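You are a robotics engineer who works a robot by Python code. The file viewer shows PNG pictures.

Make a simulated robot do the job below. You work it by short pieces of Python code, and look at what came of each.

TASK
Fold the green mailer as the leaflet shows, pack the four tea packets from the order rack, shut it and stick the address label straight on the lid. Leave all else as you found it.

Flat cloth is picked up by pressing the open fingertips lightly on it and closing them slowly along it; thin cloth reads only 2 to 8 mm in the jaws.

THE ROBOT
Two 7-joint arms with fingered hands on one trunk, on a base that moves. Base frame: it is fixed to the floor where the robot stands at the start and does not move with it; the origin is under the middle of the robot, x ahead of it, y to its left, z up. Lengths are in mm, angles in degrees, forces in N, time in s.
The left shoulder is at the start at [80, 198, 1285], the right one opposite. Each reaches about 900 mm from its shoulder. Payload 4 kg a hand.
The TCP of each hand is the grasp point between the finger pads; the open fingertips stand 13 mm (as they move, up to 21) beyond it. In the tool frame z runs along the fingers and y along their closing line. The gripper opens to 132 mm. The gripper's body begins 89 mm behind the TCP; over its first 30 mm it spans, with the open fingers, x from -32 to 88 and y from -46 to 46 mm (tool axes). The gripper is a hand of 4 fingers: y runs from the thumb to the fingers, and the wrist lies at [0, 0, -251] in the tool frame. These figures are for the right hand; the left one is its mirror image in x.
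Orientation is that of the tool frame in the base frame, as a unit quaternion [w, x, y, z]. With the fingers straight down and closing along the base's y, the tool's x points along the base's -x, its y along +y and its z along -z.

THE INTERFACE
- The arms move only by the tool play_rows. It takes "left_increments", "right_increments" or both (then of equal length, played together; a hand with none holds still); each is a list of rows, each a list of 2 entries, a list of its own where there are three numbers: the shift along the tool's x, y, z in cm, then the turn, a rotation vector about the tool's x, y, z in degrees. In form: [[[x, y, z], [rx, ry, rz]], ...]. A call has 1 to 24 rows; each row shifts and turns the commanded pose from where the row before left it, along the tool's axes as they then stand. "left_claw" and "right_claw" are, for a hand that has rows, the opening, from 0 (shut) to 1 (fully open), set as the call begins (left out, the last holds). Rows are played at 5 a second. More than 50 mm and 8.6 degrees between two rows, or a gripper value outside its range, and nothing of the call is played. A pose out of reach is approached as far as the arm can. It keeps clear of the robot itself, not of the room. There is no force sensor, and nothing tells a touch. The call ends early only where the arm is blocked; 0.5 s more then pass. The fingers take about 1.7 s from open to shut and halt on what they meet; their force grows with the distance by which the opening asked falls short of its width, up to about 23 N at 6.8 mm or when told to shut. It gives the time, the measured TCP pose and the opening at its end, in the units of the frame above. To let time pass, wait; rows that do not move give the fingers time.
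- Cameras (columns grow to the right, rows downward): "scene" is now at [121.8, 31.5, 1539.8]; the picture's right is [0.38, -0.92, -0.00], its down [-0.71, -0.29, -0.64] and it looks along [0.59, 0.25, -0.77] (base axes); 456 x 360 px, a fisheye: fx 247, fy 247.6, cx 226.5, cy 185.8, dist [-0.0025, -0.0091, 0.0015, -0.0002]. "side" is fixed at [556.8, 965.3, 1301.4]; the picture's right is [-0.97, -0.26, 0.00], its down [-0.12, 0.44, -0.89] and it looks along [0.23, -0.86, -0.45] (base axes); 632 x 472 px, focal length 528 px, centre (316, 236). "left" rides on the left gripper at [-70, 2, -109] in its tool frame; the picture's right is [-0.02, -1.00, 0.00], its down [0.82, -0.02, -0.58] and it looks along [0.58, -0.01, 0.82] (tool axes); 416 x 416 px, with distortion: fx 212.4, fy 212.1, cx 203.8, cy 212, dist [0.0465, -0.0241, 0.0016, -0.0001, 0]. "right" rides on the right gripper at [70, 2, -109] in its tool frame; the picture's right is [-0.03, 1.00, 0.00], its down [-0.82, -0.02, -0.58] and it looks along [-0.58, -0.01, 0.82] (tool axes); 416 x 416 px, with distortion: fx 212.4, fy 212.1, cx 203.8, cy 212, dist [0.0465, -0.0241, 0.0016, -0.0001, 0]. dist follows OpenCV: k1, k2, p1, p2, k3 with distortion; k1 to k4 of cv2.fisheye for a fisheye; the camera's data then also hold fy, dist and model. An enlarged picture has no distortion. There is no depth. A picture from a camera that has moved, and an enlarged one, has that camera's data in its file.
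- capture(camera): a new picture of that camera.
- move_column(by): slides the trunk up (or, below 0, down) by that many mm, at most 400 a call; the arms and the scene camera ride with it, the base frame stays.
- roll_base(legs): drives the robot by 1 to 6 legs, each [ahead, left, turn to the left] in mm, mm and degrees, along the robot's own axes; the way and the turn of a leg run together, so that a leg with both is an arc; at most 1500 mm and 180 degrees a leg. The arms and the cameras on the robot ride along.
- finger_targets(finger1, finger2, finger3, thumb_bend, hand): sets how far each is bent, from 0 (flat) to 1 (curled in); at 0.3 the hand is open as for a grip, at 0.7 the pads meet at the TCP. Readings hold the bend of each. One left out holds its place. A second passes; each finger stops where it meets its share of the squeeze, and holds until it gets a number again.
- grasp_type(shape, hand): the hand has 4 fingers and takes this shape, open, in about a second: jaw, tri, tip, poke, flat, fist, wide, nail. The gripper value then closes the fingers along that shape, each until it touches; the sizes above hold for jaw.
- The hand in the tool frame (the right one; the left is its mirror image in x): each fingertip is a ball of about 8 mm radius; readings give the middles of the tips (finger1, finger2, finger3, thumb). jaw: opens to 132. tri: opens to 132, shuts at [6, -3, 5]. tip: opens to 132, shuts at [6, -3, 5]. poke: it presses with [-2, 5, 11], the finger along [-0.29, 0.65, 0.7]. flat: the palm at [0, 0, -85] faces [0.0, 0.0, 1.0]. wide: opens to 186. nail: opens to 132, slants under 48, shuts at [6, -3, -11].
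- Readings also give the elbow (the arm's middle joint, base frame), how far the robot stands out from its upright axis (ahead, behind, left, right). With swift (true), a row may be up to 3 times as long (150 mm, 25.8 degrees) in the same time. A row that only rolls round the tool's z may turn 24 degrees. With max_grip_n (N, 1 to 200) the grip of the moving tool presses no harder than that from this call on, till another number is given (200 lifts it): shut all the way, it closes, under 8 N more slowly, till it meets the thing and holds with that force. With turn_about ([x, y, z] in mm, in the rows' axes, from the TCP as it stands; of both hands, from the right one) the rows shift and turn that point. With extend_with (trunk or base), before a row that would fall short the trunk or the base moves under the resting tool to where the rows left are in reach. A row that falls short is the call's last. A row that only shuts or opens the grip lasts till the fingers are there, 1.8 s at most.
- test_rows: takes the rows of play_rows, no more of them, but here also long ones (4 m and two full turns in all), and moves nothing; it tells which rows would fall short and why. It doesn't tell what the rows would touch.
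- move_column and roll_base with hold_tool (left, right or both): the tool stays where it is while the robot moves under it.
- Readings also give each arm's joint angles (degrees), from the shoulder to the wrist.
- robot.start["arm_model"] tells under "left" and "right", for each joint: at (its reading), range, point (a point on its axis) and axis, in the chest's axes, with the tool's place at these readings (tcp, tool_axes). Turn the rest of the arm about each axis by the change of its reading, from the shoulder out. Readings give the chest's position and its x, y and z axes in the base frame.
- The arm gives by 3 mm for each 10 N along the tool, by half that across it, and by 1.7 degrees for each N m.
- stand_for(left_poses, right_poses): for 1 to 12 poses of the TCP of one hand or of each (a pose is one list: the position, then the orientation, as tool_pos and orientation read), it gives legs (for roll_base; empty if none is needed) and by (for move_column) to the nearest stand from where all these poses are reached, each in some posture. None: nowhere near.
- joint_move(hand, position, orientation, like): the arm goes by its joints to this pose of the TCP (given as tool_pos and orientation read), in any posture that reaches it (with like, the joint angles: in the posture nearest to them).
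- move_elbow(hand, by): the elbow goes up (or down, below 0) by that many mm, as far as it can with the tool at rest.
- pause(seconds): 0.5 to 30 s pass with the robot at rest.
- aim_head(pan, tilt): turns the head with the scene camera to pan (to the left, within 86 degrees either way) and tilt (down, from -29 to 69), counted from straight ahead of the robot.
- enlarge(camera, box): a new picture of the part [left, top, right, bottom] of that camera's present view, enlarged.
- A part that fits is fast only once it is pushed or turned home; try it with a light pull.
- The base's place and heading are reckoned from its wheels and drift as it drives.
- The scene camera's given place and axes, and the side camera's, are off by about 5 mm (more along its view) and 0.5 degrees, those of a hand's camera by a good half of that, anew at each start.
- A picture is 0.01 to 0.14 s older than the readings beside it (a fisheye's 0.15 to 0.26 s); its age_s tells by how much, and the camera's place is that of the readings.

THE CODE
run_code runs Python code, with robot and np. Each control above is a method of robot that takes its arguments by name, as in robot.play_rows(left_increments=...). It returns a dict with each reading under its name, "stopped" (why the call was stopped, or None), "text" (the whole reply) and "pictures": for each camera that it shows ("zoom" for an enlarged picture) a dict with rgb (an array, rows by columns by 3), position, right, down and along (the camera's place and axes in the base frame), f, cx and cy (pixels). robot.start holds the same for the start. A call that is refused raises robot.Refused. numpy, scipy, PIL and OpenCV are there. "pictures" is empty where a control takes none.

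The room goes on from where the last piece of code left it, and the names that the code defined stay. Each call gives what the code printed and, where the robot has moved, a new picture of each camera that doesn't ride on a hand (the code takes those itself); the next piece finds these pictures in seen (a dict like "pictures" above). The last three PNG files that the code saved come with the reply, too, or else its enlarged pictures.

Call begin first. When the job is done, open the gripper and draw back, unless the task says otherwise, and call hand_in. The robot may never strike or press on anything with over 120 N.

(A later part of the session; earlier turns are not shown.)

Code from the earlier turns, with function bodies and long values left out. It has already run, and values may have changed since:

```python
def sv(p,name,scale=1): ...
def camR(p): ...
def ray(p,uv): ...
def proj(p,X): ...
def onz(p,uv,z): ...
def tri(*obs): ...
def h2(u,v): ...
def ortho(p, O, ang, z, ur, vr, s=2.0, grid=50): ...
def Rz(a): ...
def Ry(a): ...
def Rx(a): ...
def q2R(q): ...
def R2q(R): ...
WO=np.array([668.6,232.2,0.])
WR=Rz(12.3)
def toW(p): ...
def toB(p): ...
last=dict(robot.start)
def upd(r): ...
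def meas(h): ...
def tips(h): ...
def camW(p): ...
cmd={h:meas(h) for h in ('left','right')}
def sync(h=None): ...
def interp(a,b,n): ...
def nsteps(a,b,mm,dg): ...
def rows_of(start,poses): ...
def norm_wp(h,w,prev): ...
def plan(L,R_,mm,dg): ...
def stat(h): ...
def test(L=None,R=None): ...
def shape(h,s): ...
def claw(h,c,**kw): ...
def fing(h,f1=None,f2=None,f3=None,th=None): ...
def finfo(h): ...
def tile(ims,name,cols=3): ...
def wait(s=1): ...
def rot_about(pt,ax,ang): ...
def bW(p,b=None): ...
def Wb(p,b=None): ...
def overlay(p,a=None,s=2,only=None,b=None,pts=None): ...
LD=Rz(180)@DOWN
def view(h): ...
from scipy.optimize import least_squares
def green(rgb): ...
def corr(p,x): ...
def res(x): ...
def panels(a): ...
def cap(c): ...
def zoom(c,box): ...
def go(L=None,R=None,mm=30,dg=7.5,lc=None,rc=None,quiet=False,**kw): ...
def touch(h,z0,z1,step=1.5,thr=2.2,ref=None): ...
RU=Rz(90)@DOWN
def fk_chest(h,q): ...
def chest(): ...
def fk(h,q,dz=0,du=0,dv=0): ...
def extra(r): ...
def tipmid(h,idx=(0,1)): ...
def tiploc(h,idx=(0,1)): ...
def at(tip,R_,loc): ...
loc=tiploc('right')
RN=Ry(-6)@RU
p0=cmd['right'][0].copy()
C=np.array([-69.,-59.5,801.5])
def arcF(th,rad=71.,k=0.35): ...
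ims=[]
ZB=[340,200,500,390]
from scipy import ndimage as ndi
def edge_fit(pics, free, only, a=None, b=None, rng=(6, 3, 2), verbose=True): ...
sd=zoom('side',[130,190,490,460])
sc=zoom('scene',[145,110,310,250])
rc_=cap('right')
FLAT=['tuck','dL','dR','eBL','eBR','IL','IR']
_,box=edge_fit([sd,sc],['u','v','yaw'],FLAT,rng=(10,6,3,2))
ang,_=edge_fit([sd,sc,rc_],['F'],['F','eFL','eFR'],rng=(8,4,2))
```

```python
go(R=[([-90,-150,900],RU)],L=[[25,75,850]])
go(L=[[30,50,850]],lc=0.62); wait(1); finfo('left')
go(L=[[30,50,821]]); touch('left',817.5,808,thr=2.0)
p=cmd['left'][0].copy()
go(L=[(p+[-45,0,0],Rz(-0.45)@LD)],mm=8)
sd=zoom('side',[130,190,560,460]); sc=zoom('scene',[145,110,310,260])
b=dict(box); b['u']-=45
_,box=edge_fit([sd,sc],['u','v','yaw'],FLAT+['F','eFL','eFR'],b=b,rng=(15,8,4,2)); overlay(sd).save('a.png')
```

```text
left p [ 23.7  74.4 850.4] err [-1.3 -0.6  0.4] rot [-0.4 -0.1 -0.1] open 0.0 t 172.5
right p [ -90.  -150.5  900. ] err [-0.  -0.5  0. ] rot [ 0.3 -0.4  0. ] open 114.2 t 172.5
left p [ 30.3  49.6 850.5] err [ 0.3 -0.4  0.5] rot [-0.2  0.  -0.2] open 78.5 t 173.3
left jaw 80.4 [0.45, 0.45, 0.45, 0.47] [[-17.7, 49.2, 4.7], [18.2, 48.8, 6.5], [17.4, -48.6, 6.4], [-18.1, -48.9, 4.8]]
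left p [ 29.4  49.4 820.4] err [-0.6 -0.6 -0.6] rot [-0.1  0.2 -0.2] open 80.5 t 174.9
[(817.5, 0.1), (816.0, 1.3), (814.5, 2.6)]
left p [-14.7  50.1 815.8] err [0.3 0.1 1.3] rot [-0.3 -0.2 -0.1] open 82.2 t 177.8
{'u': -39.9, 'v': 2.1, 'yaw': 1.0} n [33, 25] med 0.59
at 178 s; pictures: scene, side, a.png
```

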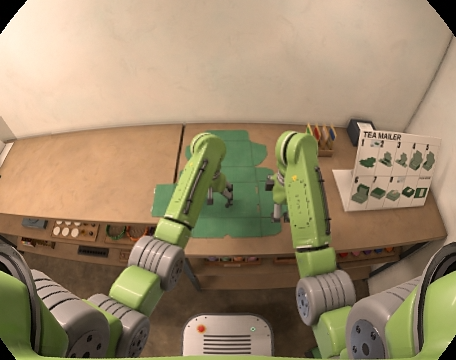

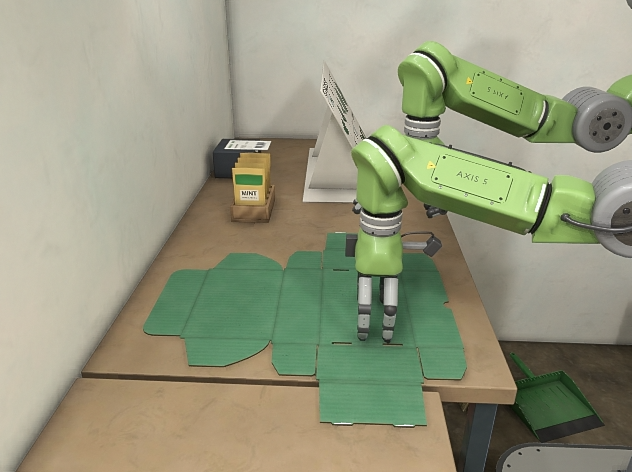

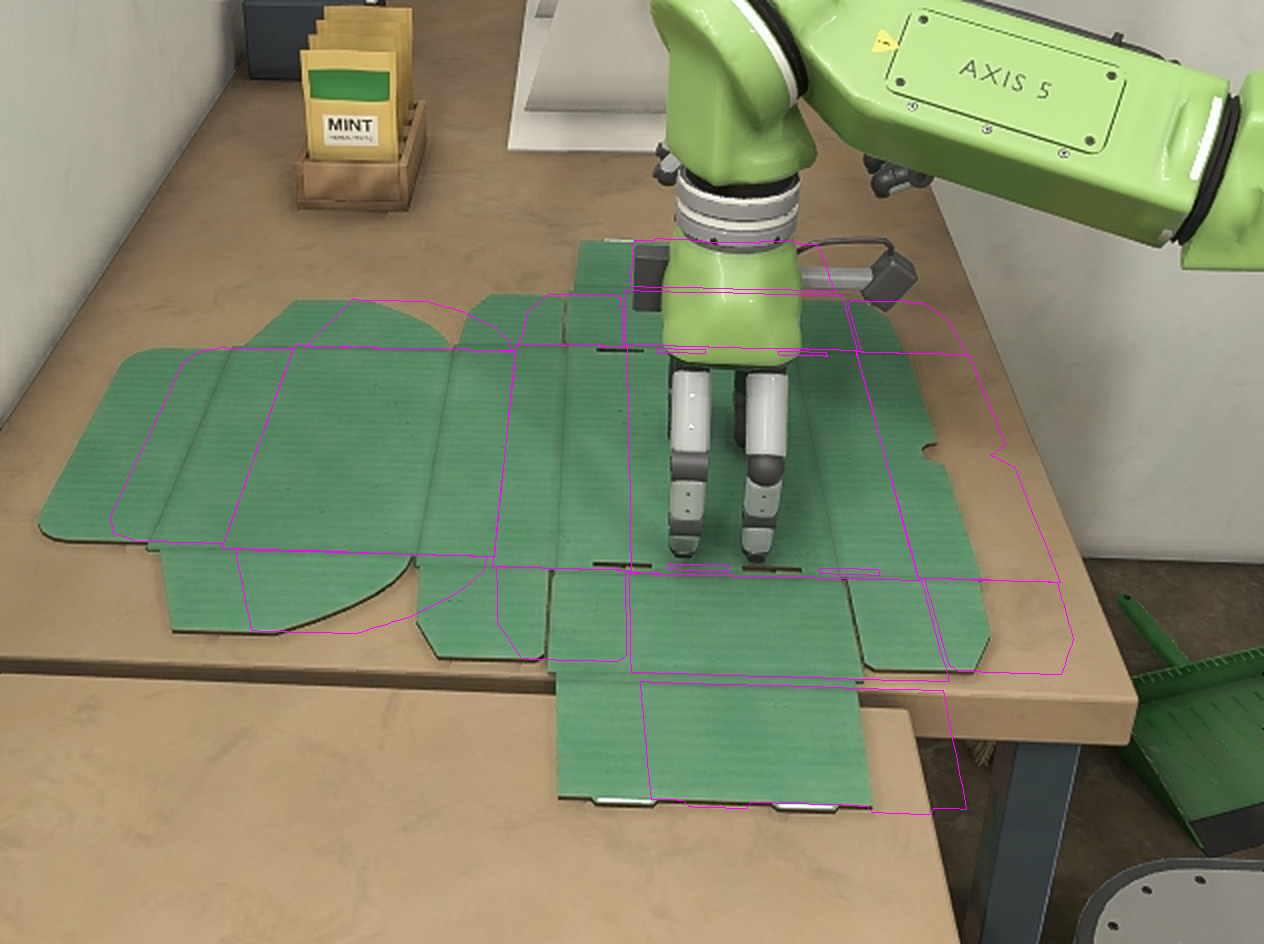

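```python
box.update(u=-0.8,v=3.1,yaw=0.9)
go(L=[([-15,50,840],LD)],R=[[-90,-200,900]])
go(L=[([30,20,840],LD)],lc=1.0); wait(1); finfo('left')
go(L=[[30,20,821]]); touch('left',817.5,808,thr=2.0); finfo('left')
p=cmd['left'][0].copy()
go(L=[(p+[-30,0,0],LD)],mm=6); finfo('left')
sd=zoom('side',[130,190,560,460]); overlay(sd).save('a.png')
```

```text
left p [-15.9  48.8 839.4] err [-0.9 -1.2 -0.6] rot [-0.1  0.2 -0.1] open 81.9 t 178.7
right p [ -90.5 -200.2  900.2] err [-0.5 -0.2  0.2] rot [ 0.2 -0.3  0. ] open 114.2 t 178.7
left p [ 28.8  19.8 838.2] err [-1.2 -0.2 -1.8] rot [-0.1  0.6 -0.1] open 131.8 t 179.6
left jaw 131.0 [0.3, 0.3, 0.3, 0.31] [[-17.8, 74.6, 5.0], [17.6, 73.6, 6.1], [18.0, -73.8, 4.9], [-17.6, -73.7, 4.9]]
left p [ 28.9  20.3 820.5] err [-1.1  0.3 -0.5] rot [-0.1  0.2 -0.1] open 131.0 t 181.1
[(817.5, 0.3), (816.0, -0.2), (814.5, 1.2), (813.0, 2.0), (811.5, 3.2)]
left jaw 131.4 [0.3, 0.3, 0.3, 0.3] [[-17.8, 74.6, 5.0], [18.0, 73.8, 4.8], [18.4, -74.4, 5.4], [-18.5, -74.1, 5.7]]
left p [  0.8  19.1 815.6] err [ 0.8 -0.9  4.1] rot [-0.2 -0.1 -0.1] open 130.5 t 185.1
left jaw 130.5 [0.3, 0.3, 0.3, 0.31] [[-17.8, 74.6, 5.0], [18.0, 73.8, 4.8], [17.8, -74.4, 4.7], [-17.8, -73.6, 5.2]]
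at 185 s; pictures: scene, side, a.png
```

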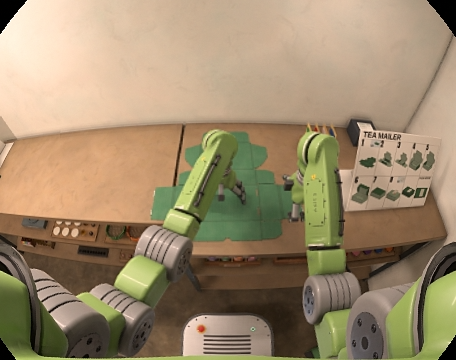

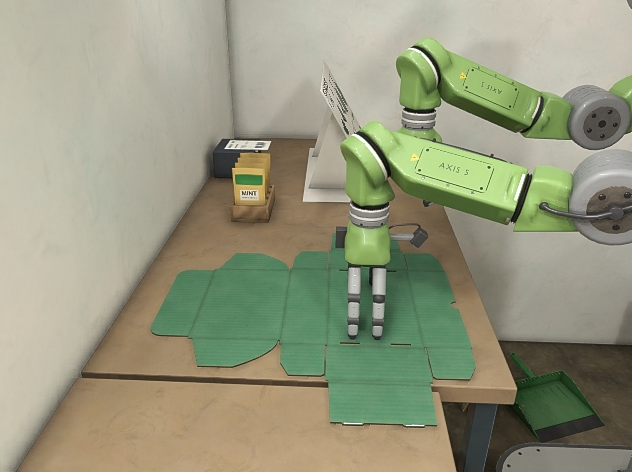

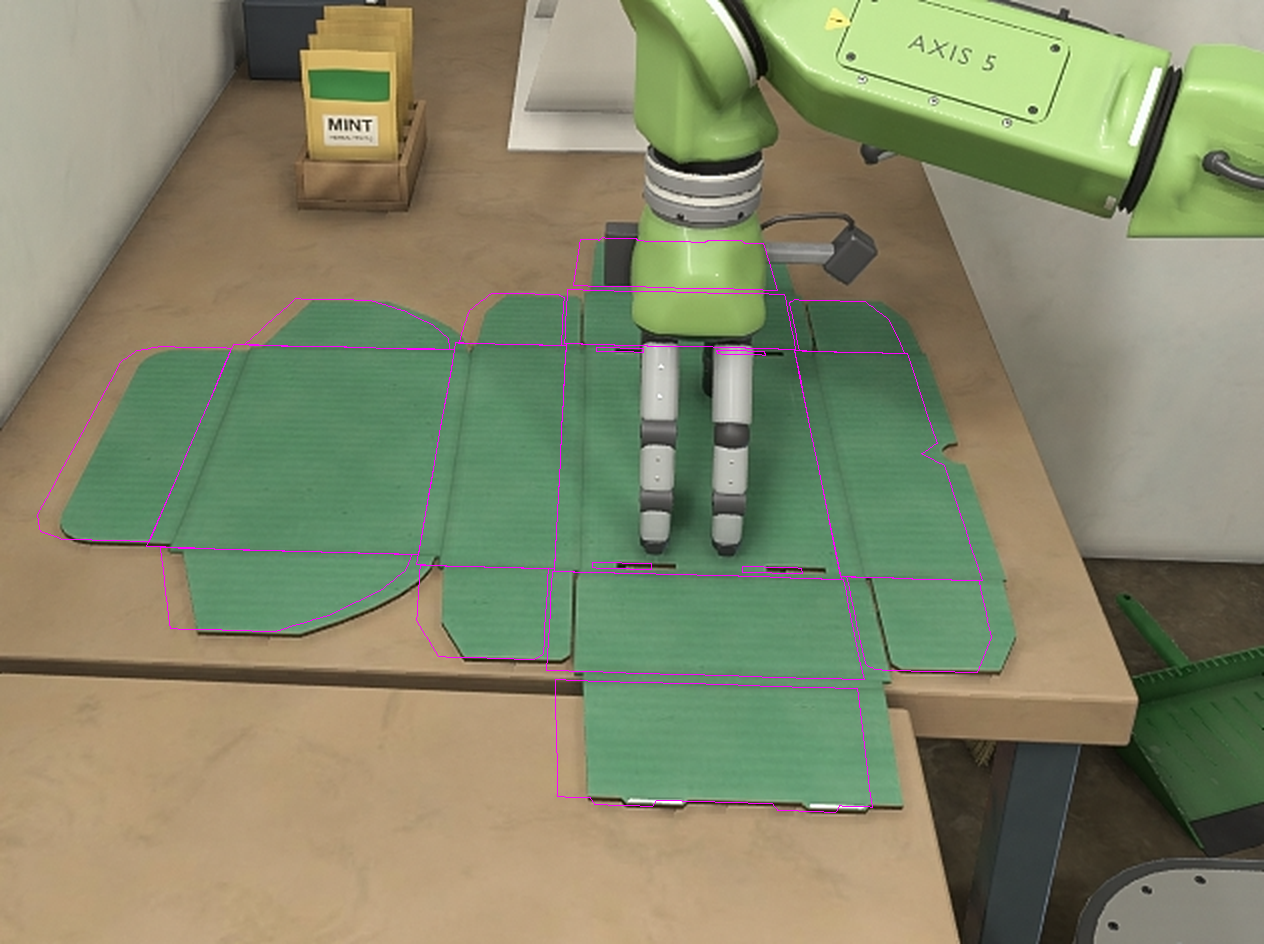

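```python
def fitbox(du=0,dv=0,only=None,rng=(15,8,4,2),free=('u','v','yaw'),show=True,extra_pics=()):
    global box,sd,sc,ang
    sd=zoom('side',[130,140,580,472]); sc=zoom('scene',[130,90,325,285])
    b=dict(box); b['u']+=du; b['v']+=dv
    ang,box=edge_fit([sd,sc]+list(extra_pics),list(free),only or FLAT+['F','eFL','eFR'],b=b,rng=rng)
    if show: tile([overlay(sd,s=1.6),overlay(sc,s=1.66)],'a.png')
fitbox(-12,show=False)
p=cmd['left'][0].copy()
go(L=[(p+[-30,0,0],LD)],mm=3); finfo('left')
fitbox(-20)
```

```text
{'u': -12.8, 'v': 2.1, 'yaw': 1.1} n [283, 150] med 0.57
left p [-28.6  18.5 814.7] err [ 1.4 -1.5  3.2] rot [-0.1  0.  -0.1] open 131.9 t 187.4
left jaw 131.9 [0.3, 0.3, 0.3, 0.3] [[-17.8, 74.6, 5.0], [18.0, 73.8, 4.8], [17.8, -74.4, 4.7], [-17.8, -73.6, 5.2]]
{'u': -22.4, 'v': 2.4, 'yaw': 1.4} n [282, 227] med 0.37
at 187 s; pictures: scene, side
```

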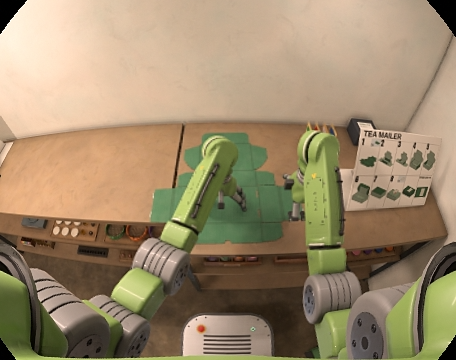

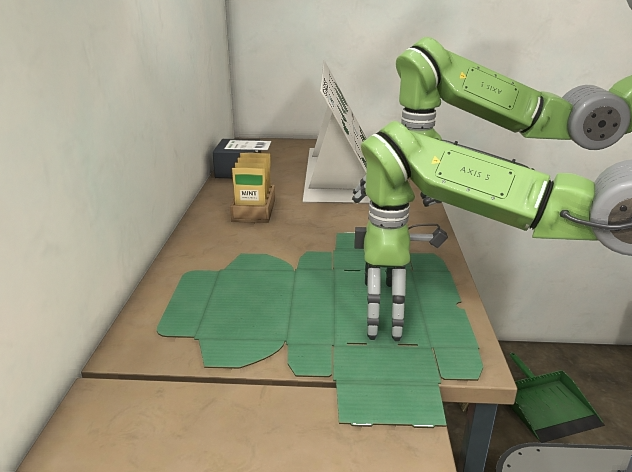

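```python
def fitbox(du=0,dv=0,only=None,rng=(15,8,4,2),free=('u','v','yaw'),show=True,extra_pics=()):
    global box,sd,sc,ang
    sd=zoom('side',[130,140,580,472]); sc=zoom('scene',[130,90,325,285])
    b=dict(box); b['u']+=du; b['v']+=dv
    ang,box=edge_fit([sd,sc]+list(extra_pics),list(free),only or FLAT+['F','eFL','eFR'],b=b,rng=rng)
    if show: tile([overlay(sd,s=1.5),overlay(sc,s=1.55)],'a.png')
go(L=[([-30,20,840],LD)])
fing('left',.15,.15,.15,.15); wait(1)
go(L=[([20,5,840],LD),[20,5,814]]); finfo('left')
touch('left',811,798,thr=2.0); finfo('left'); print(tips('left'))
p=cmd['left'][0].copy()
go(L=[(p+[-20,0,0],LD)],mm=4); finfo('left')
fitbox(-12)
```

```text
left p [-30.7  19.4 838.5] err [-0.7 -0.6 -1.5] rot [-0.1  0.  -0.1] open 131.2 t 188.2
left p [ 20.6   4.7 813.7] err [ 0.6 -0.3 -0.3] rot [-0.1  0.1 -0.1] open 164.5 t 191.2
left fingers 164.5 [0.14, 0.16, 0.15, 0.13] [[-18.7, 90.6, -2.1], [18.8, 89.3, -1.4], [18.5, -89.1, -2.3], [-18.1, -89.4, -2.9]]
[(811.0, 0.2), (809.5, 0.4), (808.0, 0.1), (806.5, 1.3), (805.0, 1.6), (803.5, 3.3)]
left fingers 166.3 [0.14, 0.15, 0.14, 0.1] [[-17.6, 90.7, -2.8], [17.9, 88.9, -1.7], [18.0, -90.0, -2.2], [-18.0, -91.0, -3.9]]
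[[  1.6 -87.2 809.8]
 [ 37.1 -85.5 808.8]
 [ 37.6  93.4 808.9]
 [  1.6  94.5 810.4]]
left p [  0.7   3.4 807.4] err [ 0.7 -1.6  3.9] rot [-0.1  0.  -0.1] open 164.8 t 195.3
left fingers 164.8 [0.15, 0.13, 0.12, 0.15] [[-17.4, 88.9, -2.4], [18.8, 91.2, -4.2], [18.2, -91.7, -3.2], [-18.5, -90.0, -3.1]]
{'u': -28.9, 'v': 2.6, 'yaw': 1.4} n [272, 217] med 0.38
at 195 s; pictures: scene, side, a.png
```

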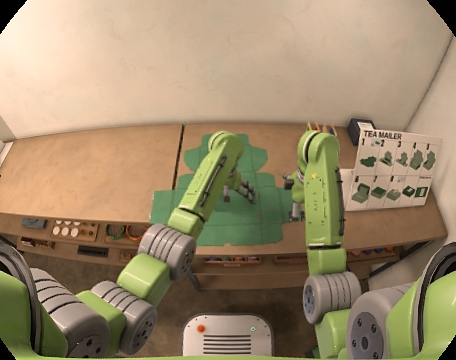

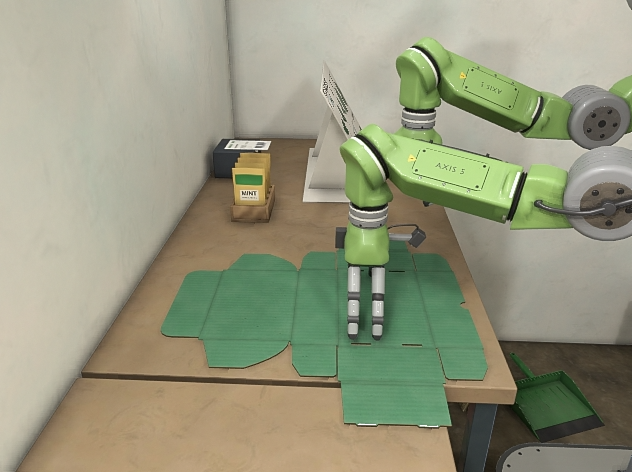

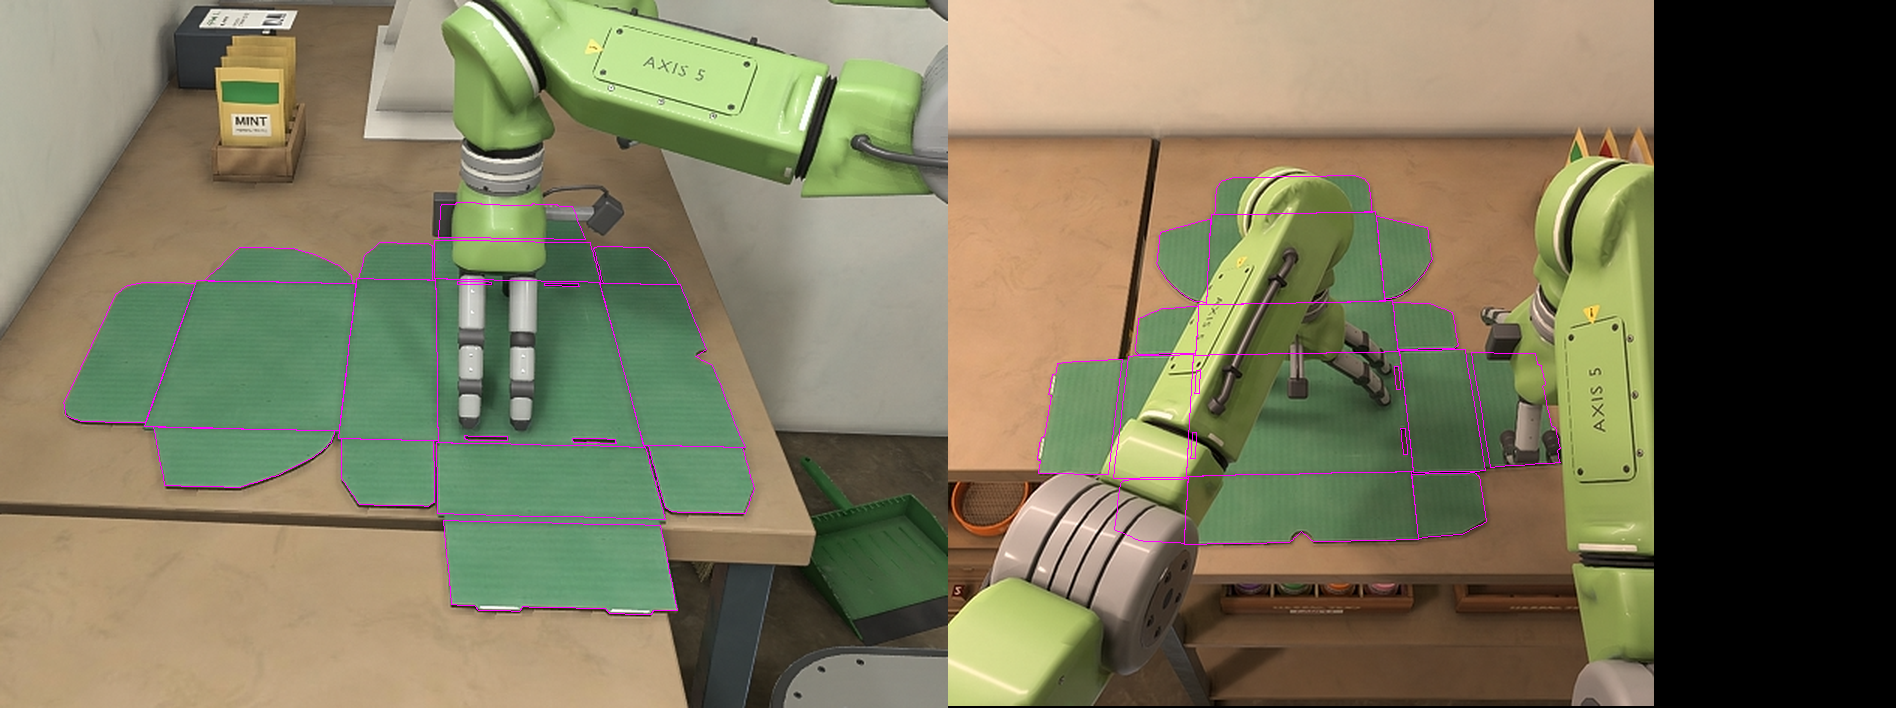

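```python
def stroke(u0,u1,v=3,z=804.5,yaw=0,mm=10):
    p=cmd['left'][0].copy(); p[2]=830
    go(L=[(p,LD),[u0,v,830],[u0,v,812]],quiet=True); go(L=[[u0,v,z]],mm=4,quiet=True); go(L=[([u1,v,z],Rz(yaw)@LD)],mm=mm); 
stroke(60,-50,yaw=-3); fitbox(-36,rng=(25,15,8,4,2))
```

```text
left p [-50.2   1.5 806.8] err [-0.2 -1.5  2.3] rot [ 0.1 -0.   0.2] open 166.8 t 200.3
{'u': -73.5, 'v': 1.6, 'yaw': 3.9} n [225, 244] med 0.39
at 200 s; pictures: scene, side, a.png
```

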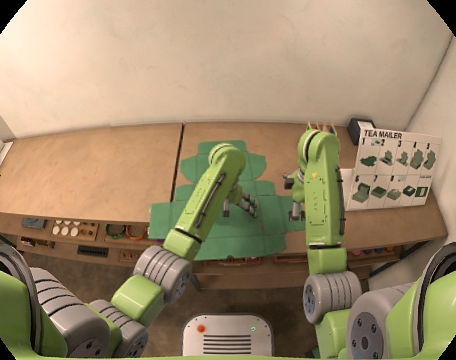

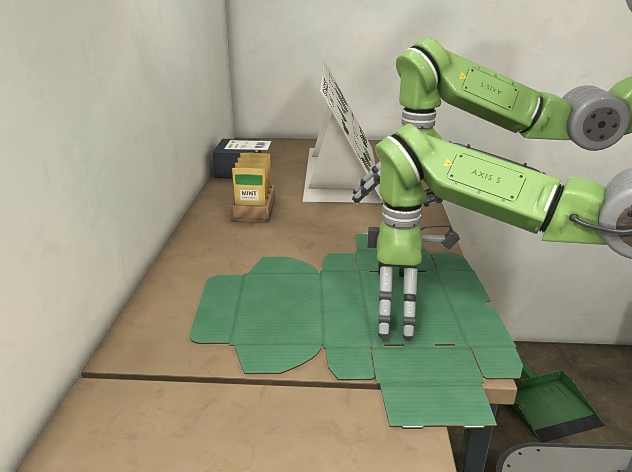

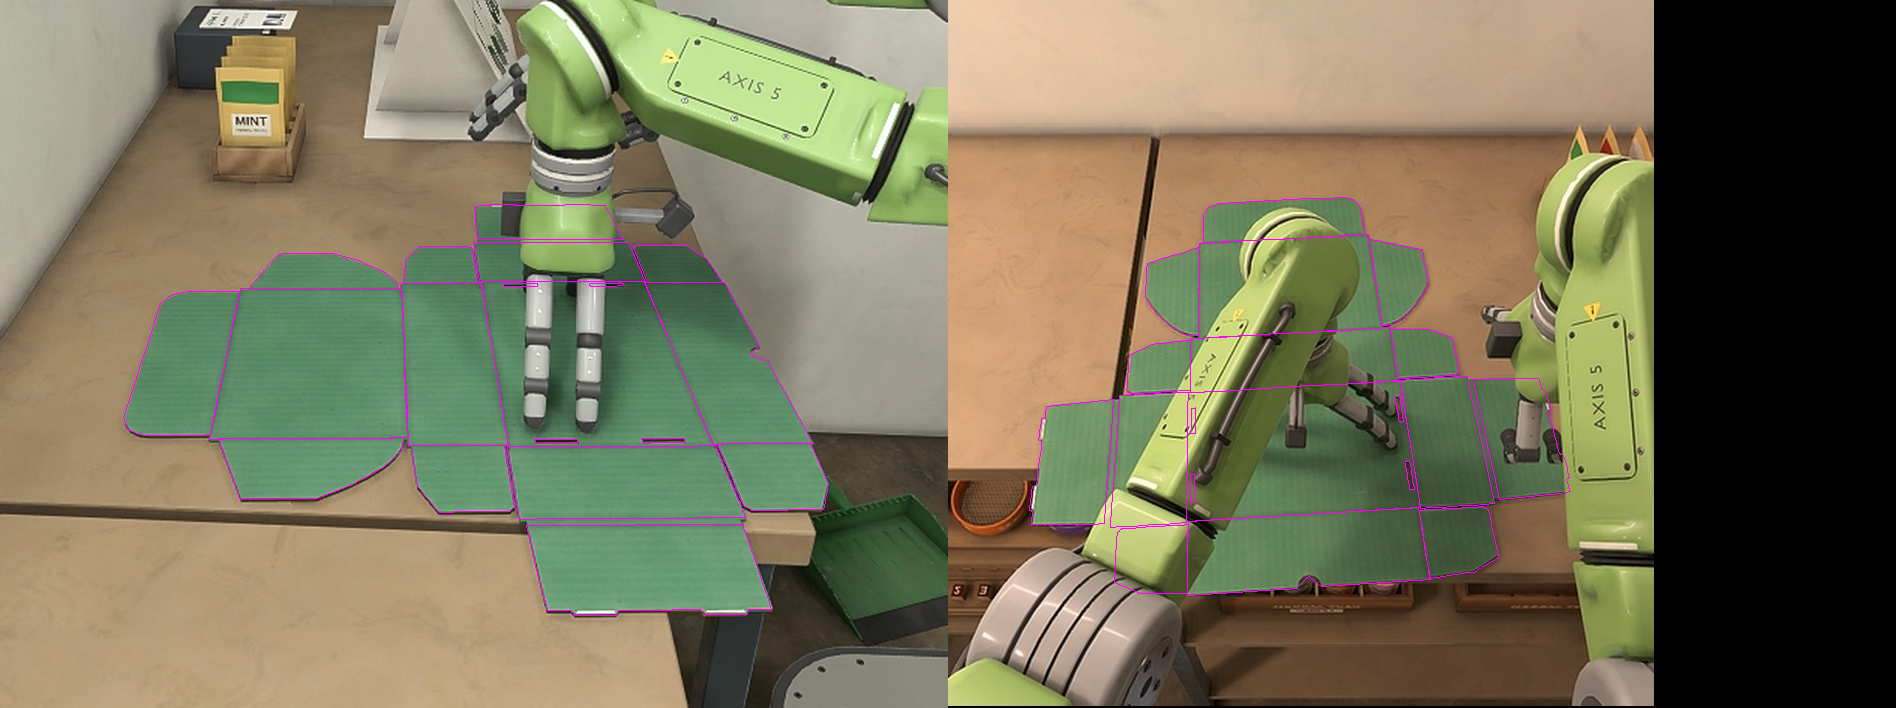

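```python
stroke(25,-45,v=-22,yaw=-8); fitbox(-27,rng=(25,15,8,4,2))
```

```text
left p [-43.5 -22.6 806.8] err [ 1.5 -0.6  2.3] rot [-0.2 -0.1  0.1] open 164.8 t 204.7
{'u': -109.6, 'v': 4.0, 'yaw': 2.2} n [195, 205] med 0.35
at 205 s; pictures: scene, side, a.png
```

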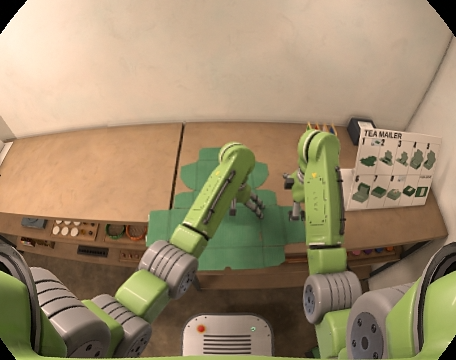

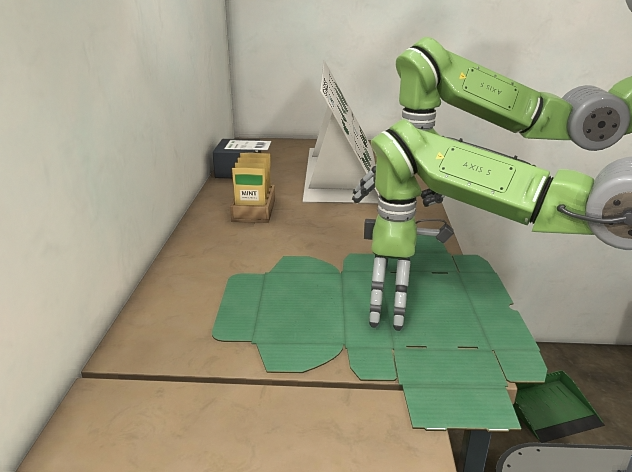

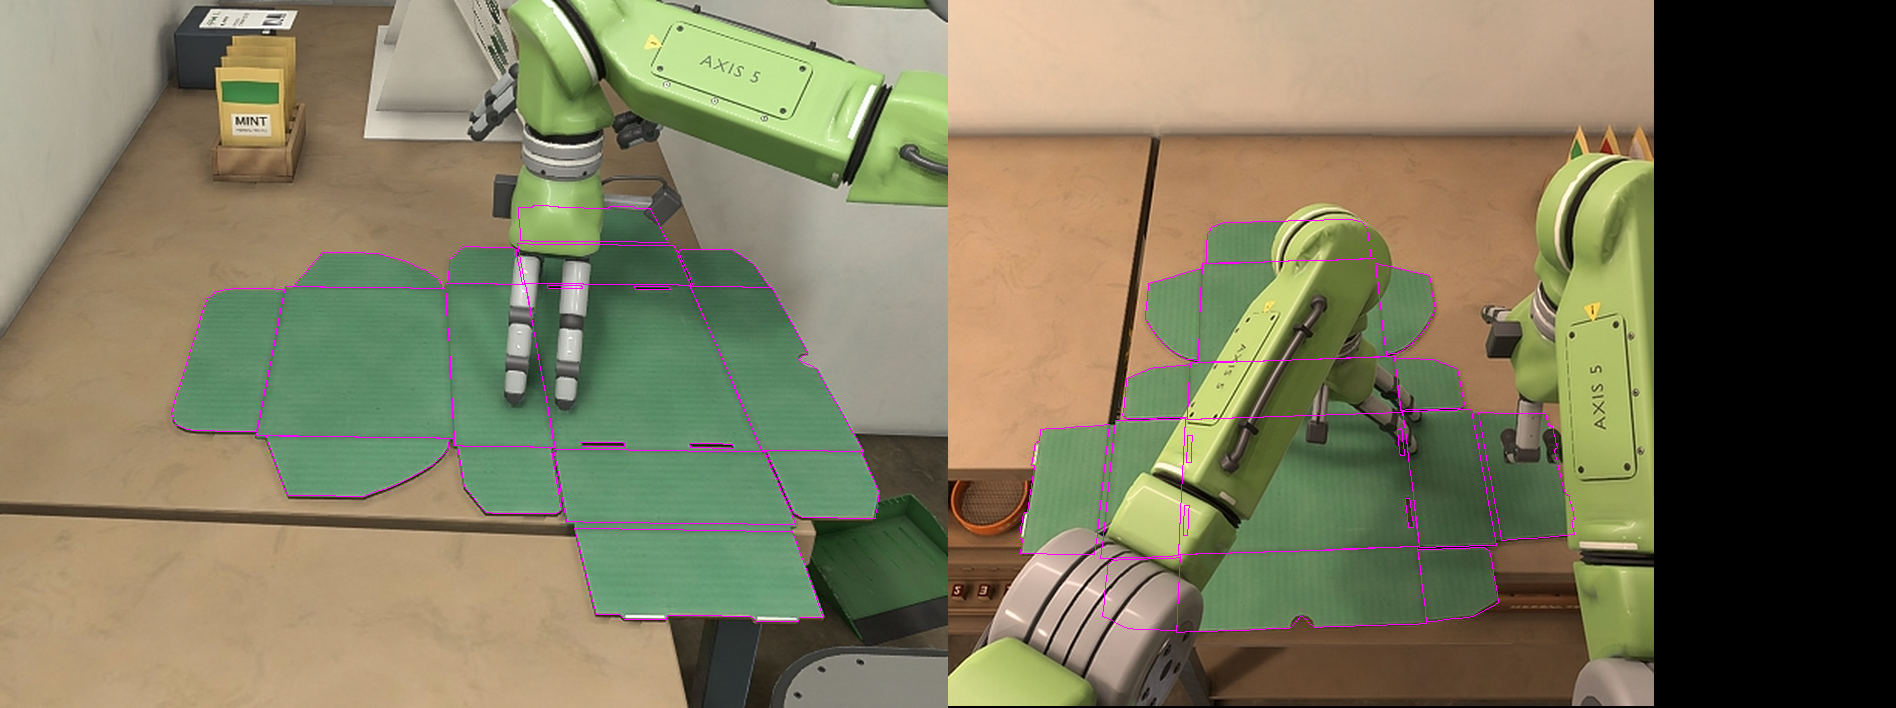

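```python
SIDE={k:sd[k].copy() for k in('position','right','down','along')}
_cap,_zoom=cap,zoom
def cap(c):
    p=_cap(c)
    if c=='side': p.update(SIDE)
    return p
def zoom(c,b):
    p=_zoom(c,b)
    if c=='side': p.update(SIDE)
    return p
def robW(): 
    x,y,h=last['robot x, y, heading']; return toW([x,y,0])[:2],h-np.degrees(np.arctan2(WR[1,0],WR[0,0]))
def roll(*legs,**kw):
    upd(robot.roll_base(legs=[[float(x) for x in l] for l in legs],**kw)); wait(0.5); sync(); print('robot',robW())
go(L=[([-45,-20,900],LD),([0,200,950],LD)],R=[[-40,-250,950]])
roll([-85,0,0]); upd(robot.aim_head(pan=0,tilt=52)); wait(0.5)
sd=zoom('side',[130,140,580,472]); sc=zoom('scene',[140,100,315,275])
ALLF=FLAT+['F','eFL','eFR']
for p in (sd,sc): edge_fit([p],['u','v','yaw'],ALLF,rng=(8,4,2))
edge_fit([cap('left'),cap('right')],['u','v','yaw'],ALLF,rng=(8,4,2))
tile([overlay(sd,s=1.5),overlay(sc,s=1.55)],'a.png')
```

```text
left p [ -0.5 199.8 947.7] err [-0.5 -0.2 -2.3] rot [-0.1  0.1 -0. ] open 164.8 t 208.1
right p [ -40.1 -250.   950.3] err [-0.1 -0.   0.3] rot [-0.  -0.2  0. ] open 114.2 t 208.1
robot (array([-651.6,    0.2]), np.float64(0.5))
{'u': -109.7, 'v': 4.3, 'yaw': 2.2} n [211] med 0.36
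{'u': -109.4, 'v': 5.4, 'yaw': 2.3} n [258] med 0.39
{'u': -108.6, 'v': 6.7, 'yaw': 2.3} n [59, 154] med 0.56
at 212 s; pictures: scene, side, a.png
```

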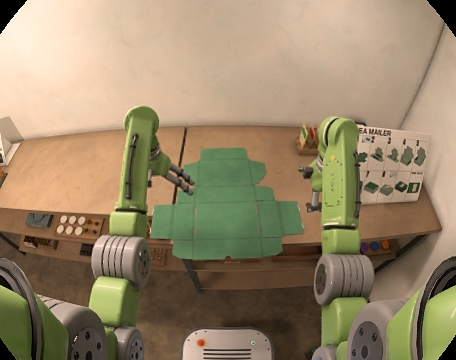

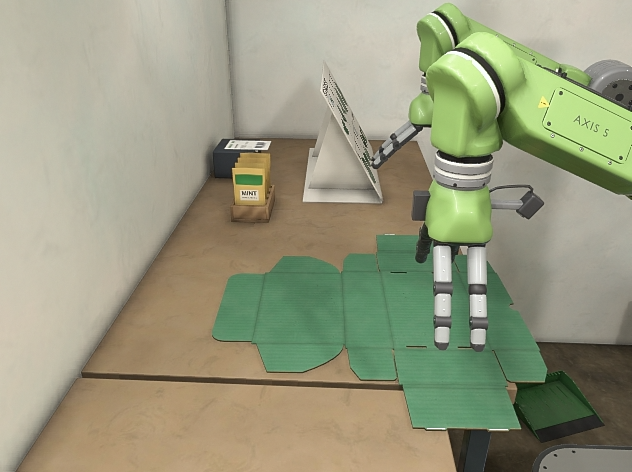

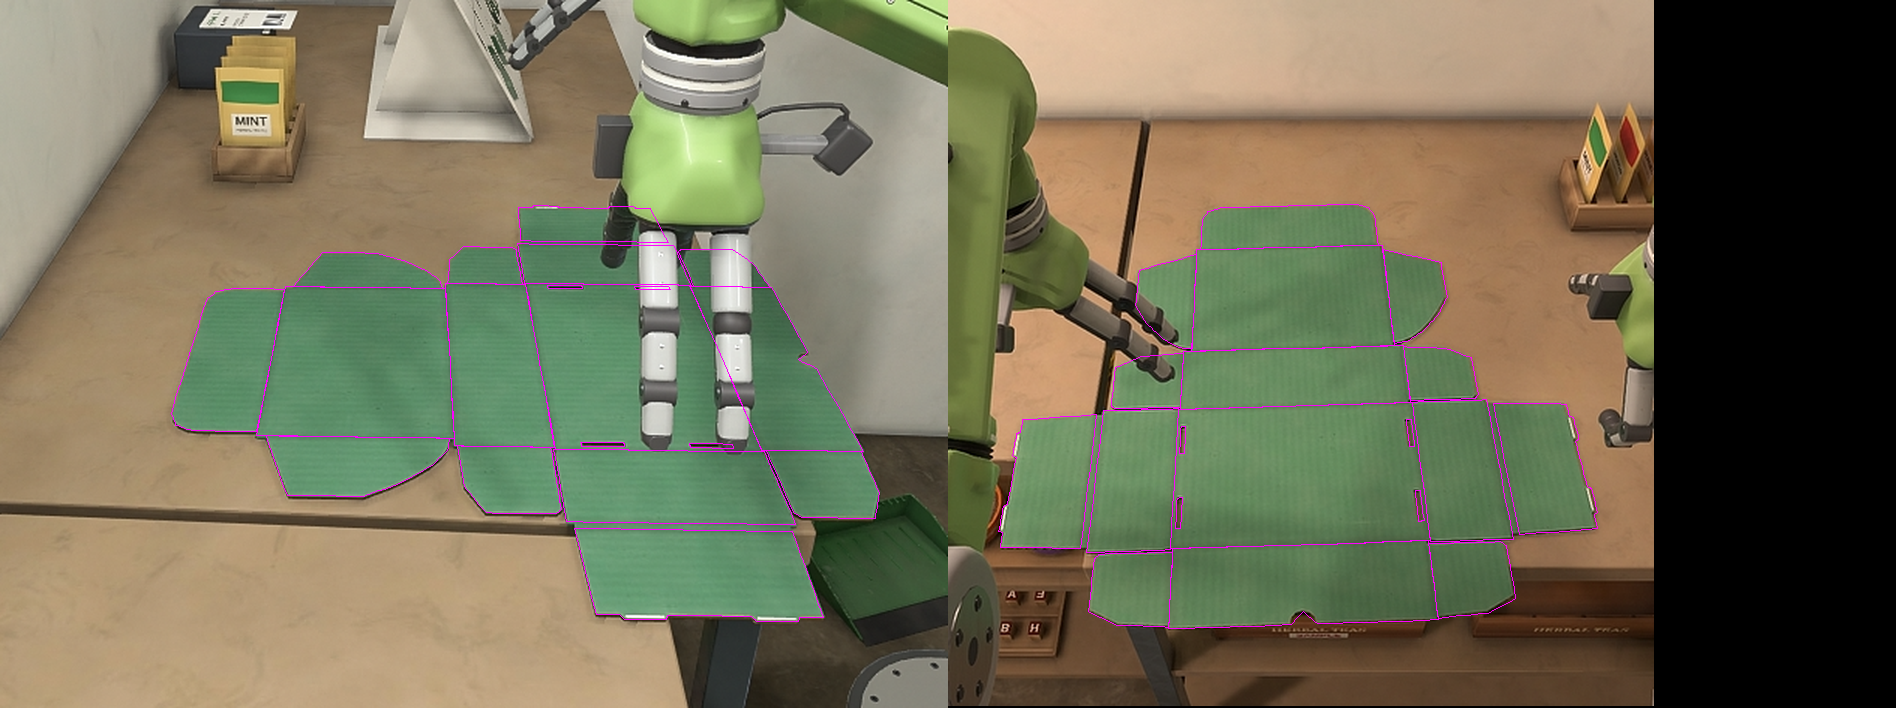

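```python
WO=WO+WR@np.array([0.5,1.5,0]); sync()
def bR(R_): return Rz(box['yaw'])@R_
def bat(tip,R_,loc=(0,0,0)): return at(bW(tip),bR(R_),loc)
shape('left','jaw'); claw('left',0); wait(1)
HL=Rx(-12)@LD; print(HL[:,2])
go(L=[bat([25,75,70],HL),bat([25,75,22],HL)]); touch('left',820,808,thr=2.8)
loc=tiploc('right'); finfo('right')
def wallF(th,r=58,off=9.3,v=-50,tilt=None):
    t=np.radians(th); tip=[-72.6-r*np.cos(t)-off*np.sin(t),v,-1.3+r*np.sin(t)-off*np.cos(t)]
    if tilt is None: tilt=np.interp(th,[0,90,135],[-20,0,5])
    return bat(tip,Ry(tilt)@RU,loc)
P=[bat([-175,-120,90],Ry(-10)@RU,loc),bat([-170,-50,30],Ry(-20)@RU,loc),bat([-170,-50,-16],Ry(-20)@RU,loc),wallF(-5)]
test(R=P+[wallF(t) for t in (30,60,90,135)])
```

```text
[ 0.  -0.2 -1. ]
left p [-89.4  81.8 824.2] err [-1.9  2.  -0.3] rot [ 0.1 -0.2 -0.3] open 0.0 t 221.1
[(820.0, -0.9), (818.5, 1.5), (817.0, 0.8), (815.5, 2.1), (814.0, 3.5)]
right fingers 114.2 [0.62, 0.62, 0.0, 0.25] [[18.0, 27.0, -11.0], [-17.5, 27.3, -11.4], [-18.3, -102.3, -12.8], [18.0, -101.1, -12.3]]
every row is in reach
right fingertips at the last pose, as now bent (base frame): [[539.0, 138.0, 849.0], [530.0, 173.0, 849.0], [657.0, 206.0, 840.0], [664.0, 170.0, 839.0]]
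at 224 s; pictures: scene, side
```

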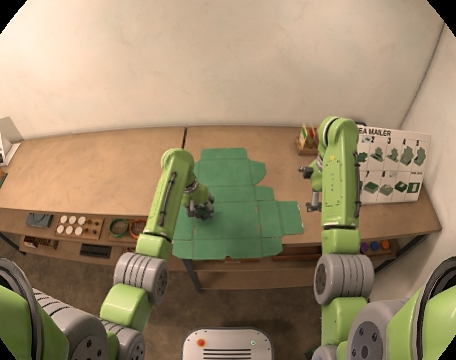

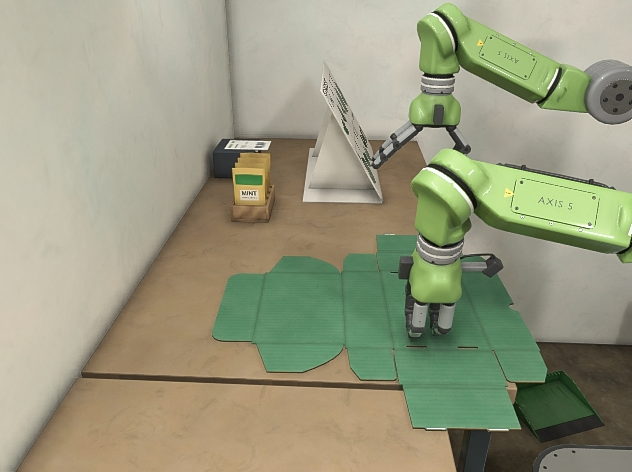

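```python
go(R=P[:3]); go(R=P[3:],mm=10)
go(R=[wallF(t) for t in range(0,46,5)],mm=8)
ang['F']=45
sd=zoom('side',[330,160,600,420]); rc_=cap('right'); tile([overlay(sd,s=1.5),overlay(rc_,s=1.7)],'a.png'); finfo('right')
```

```text
right p [-249.3  -51.5  785.5] err [-1.  -0.3  0.2] rot [ 0.2  0.  -0.1] open 114.2 t 226.6
right p [-207.5  -49.9  786. ] err [ 0.3 -0.3  0.4] rot [ 0.2  0.2 -0.1] open 114.2 t 228.0
right p [-201.8  -50.5  828.2] err [-2.7 -1.3 -1.1] rot [ 0.1 -0.3  0.3] open 114.9 t 230.4
right fingers 114.9 [0.62, 0.6, 0.0, 0.25] [[18.2, 27.7, -9.6], [-18.0, 30.8, -8.8], [-18.3, -102.3, -12.8], [17.1, -101.8, -12.4]]
at 231 s; pictures: scene, side, a.png
```

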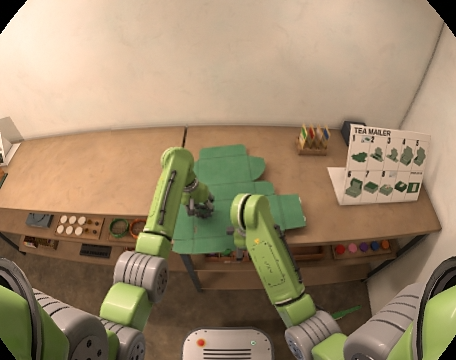

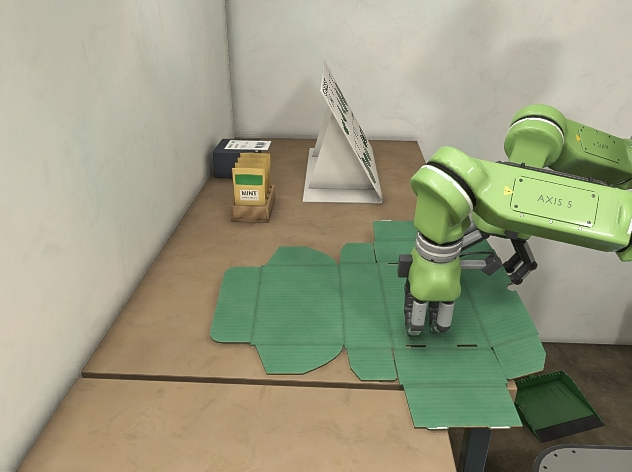

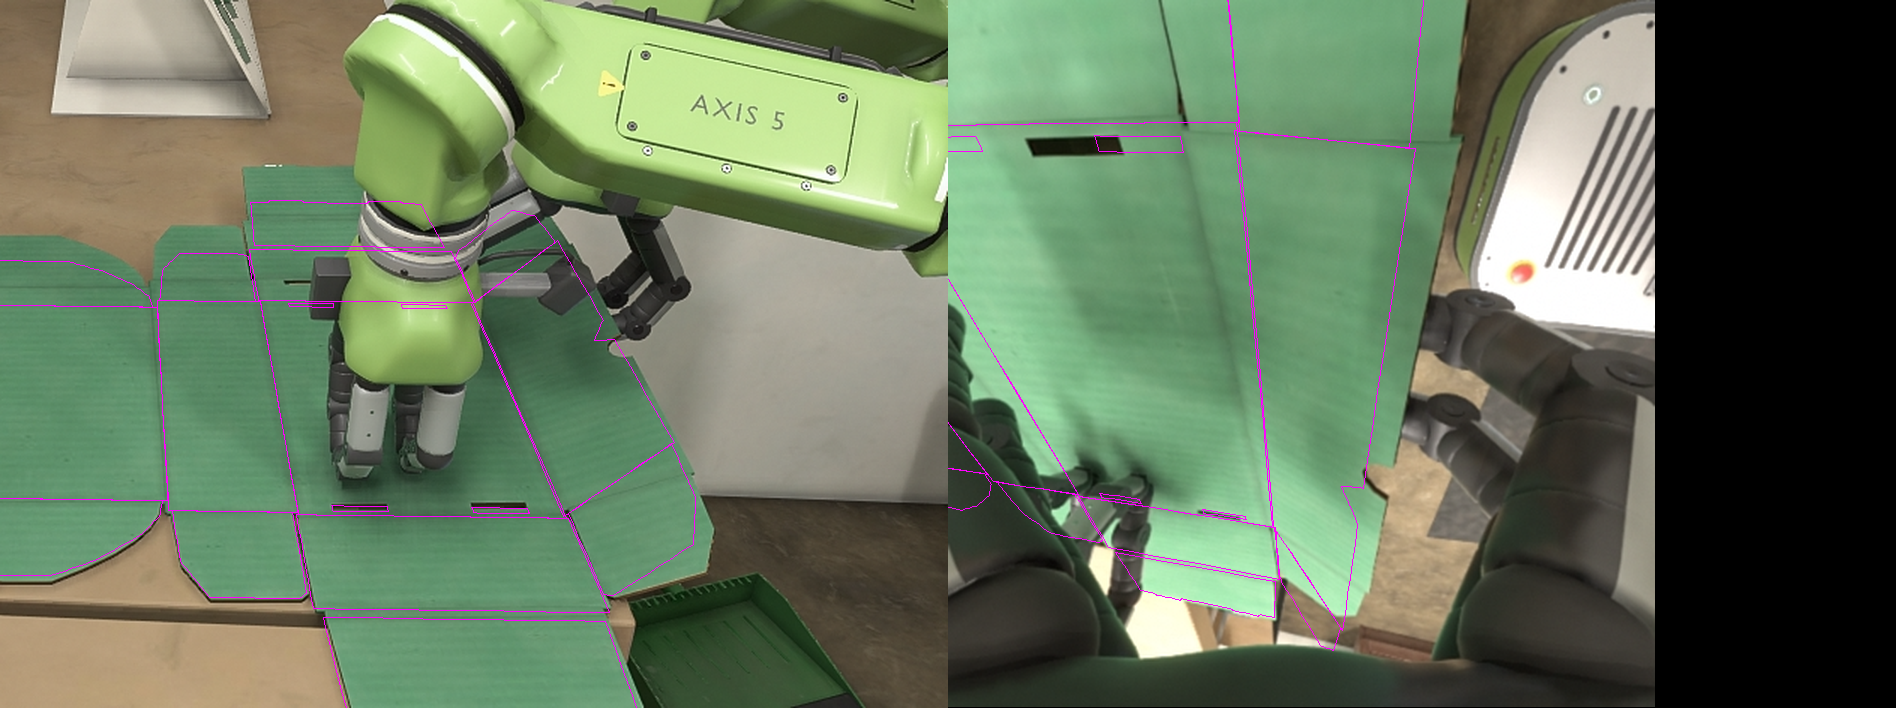

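```python
go(R=[wallF(t) for t in (30,15,0,-12)],mm=10)
ang['F']=5
fitbox(only=FLAT,rng=(8,4,2),show=False); ang,_=edge_fit([sd,sc,cap('right')],['F'],['F','eFL','eFR'],rng=(12,6,3))
go(L=[bat([25,75,45],HL),bat([-38,38,45],HL),bat([-38,38,20],HL)]); touch('left',818,804,thr=5.5); finfo('left')
```

```text
right p [-206.8  -49.1  777.6] err [-1.1  0.4 -1.2] rot [-0.1  0.3  0. ] open 114.1 t 232.5
{'u': -108.8, 'v': 4.4, 'yaw': 2.3} n [192, 143] med 0.24
{'F': 5.4} n [11, 38, 13] med 0.52
left p [-149.3   39.9  821.1] err [-0.9 -0.9 -1.4] rot [ 0.1  0.1 -0.2] open 0.0 t 234.2
[(818.0, -0.3), (816.5, 0.8), (815.0, 2.2), (813.5, 3.7), (812.0, 4.9), (810.5, 5.7)]
left jaw 0.0 [0.71, 0.71, 0.72, 0.7] [[-18.4, 6.4, 5.6], [17.5, 6.0, 4.9], [18.6, -2.1, 3.7], [-19.5, -2.5, 4.8]]
at 237 s; pictures: scene, side, 292_zoom.png, 293_zoom.png
```

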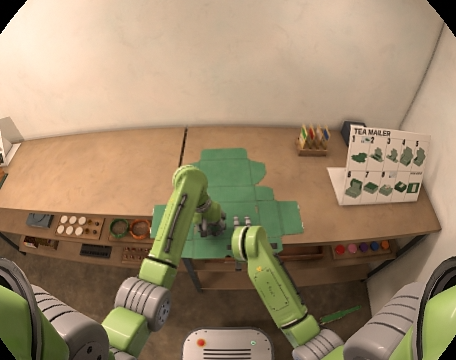

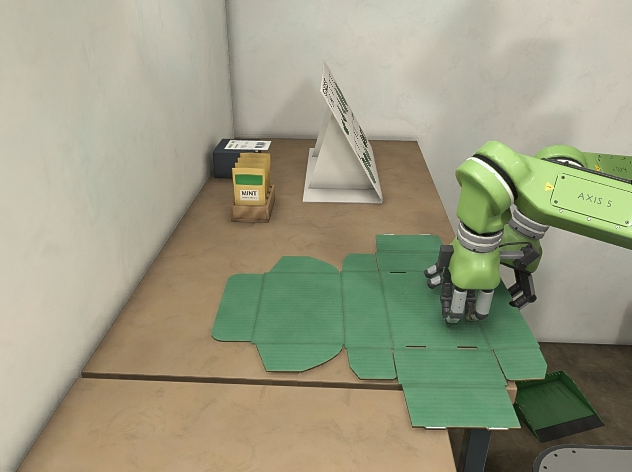

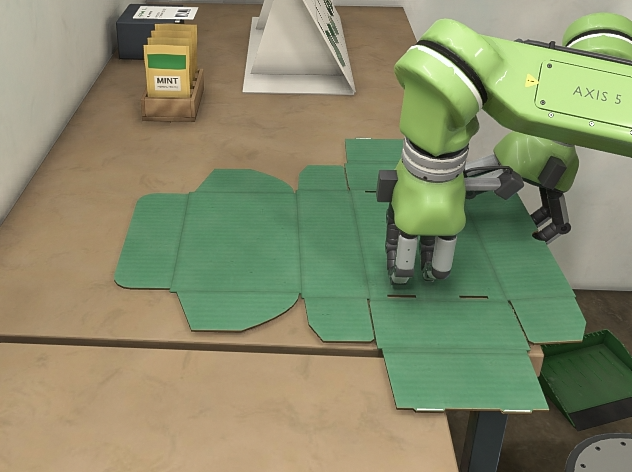

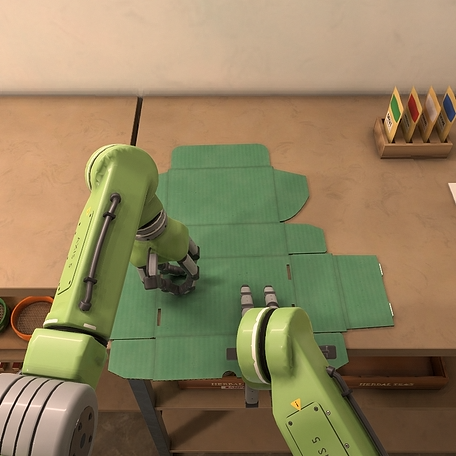

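```python
go(R=[wallF(t,v=-45) for t in range(0,46,5)],mm=8); finfo('right'); stat('left')
a1=cap('right'); ang['F']=45; i1=overlay(a1,s=1.5)
go(R=[wallF(t,v=-45) for t in range(50,86,5)],mm=8); finfo('right'); stat('left')
ang['F']=85
sd=zoom('side',[330,160,600,420]); rc_=cap('right'); tile([i1,overlay(sd,s=1),overlay(rc_,s=1.5)],'a.png')
```

```text
right p [-198.4  -44.3  829.2] err [ 0.1 -0.4 -0.1] rot [ 0.1 -0.5  0. ] open 115.5 t 239.5
right fingers 115.5 [0.61, 0.61, 0.0, 0.25] [[17.9, 28.8, -10.5], [-17.9, 28.6, -10.3], [-18.3, -102.3, -12.8], [18.2, -100.9, -12.1]]
left p [-147.    42.4  816.5] err [1.3 1.6 6. ] rot [ 0.1 -0.1 -0.3] open 0.0 t 239.5
right p [-165.9  -43.3  849.2] err [ 0.7 -0.6  1.7] rot [ 0.2 -0.5  0. ] open 116.4 t 241.6
right fingers 116.4 [0.61, 0.6, 0.0, 0.25] [[17.5, 29.9, -9.7], [-18.1, 30.0, -10.1], [-18.3, -102.3, -12.8], [18.8, -102.7, -11.9]]
left p [-146.9   41.2  817.4] err [1.5 0.3 6.9] rot [ 0.1 -0.2 -0.1] open 0.0 t 241.6
at 242 s; pictures: scene, side, a.png
```

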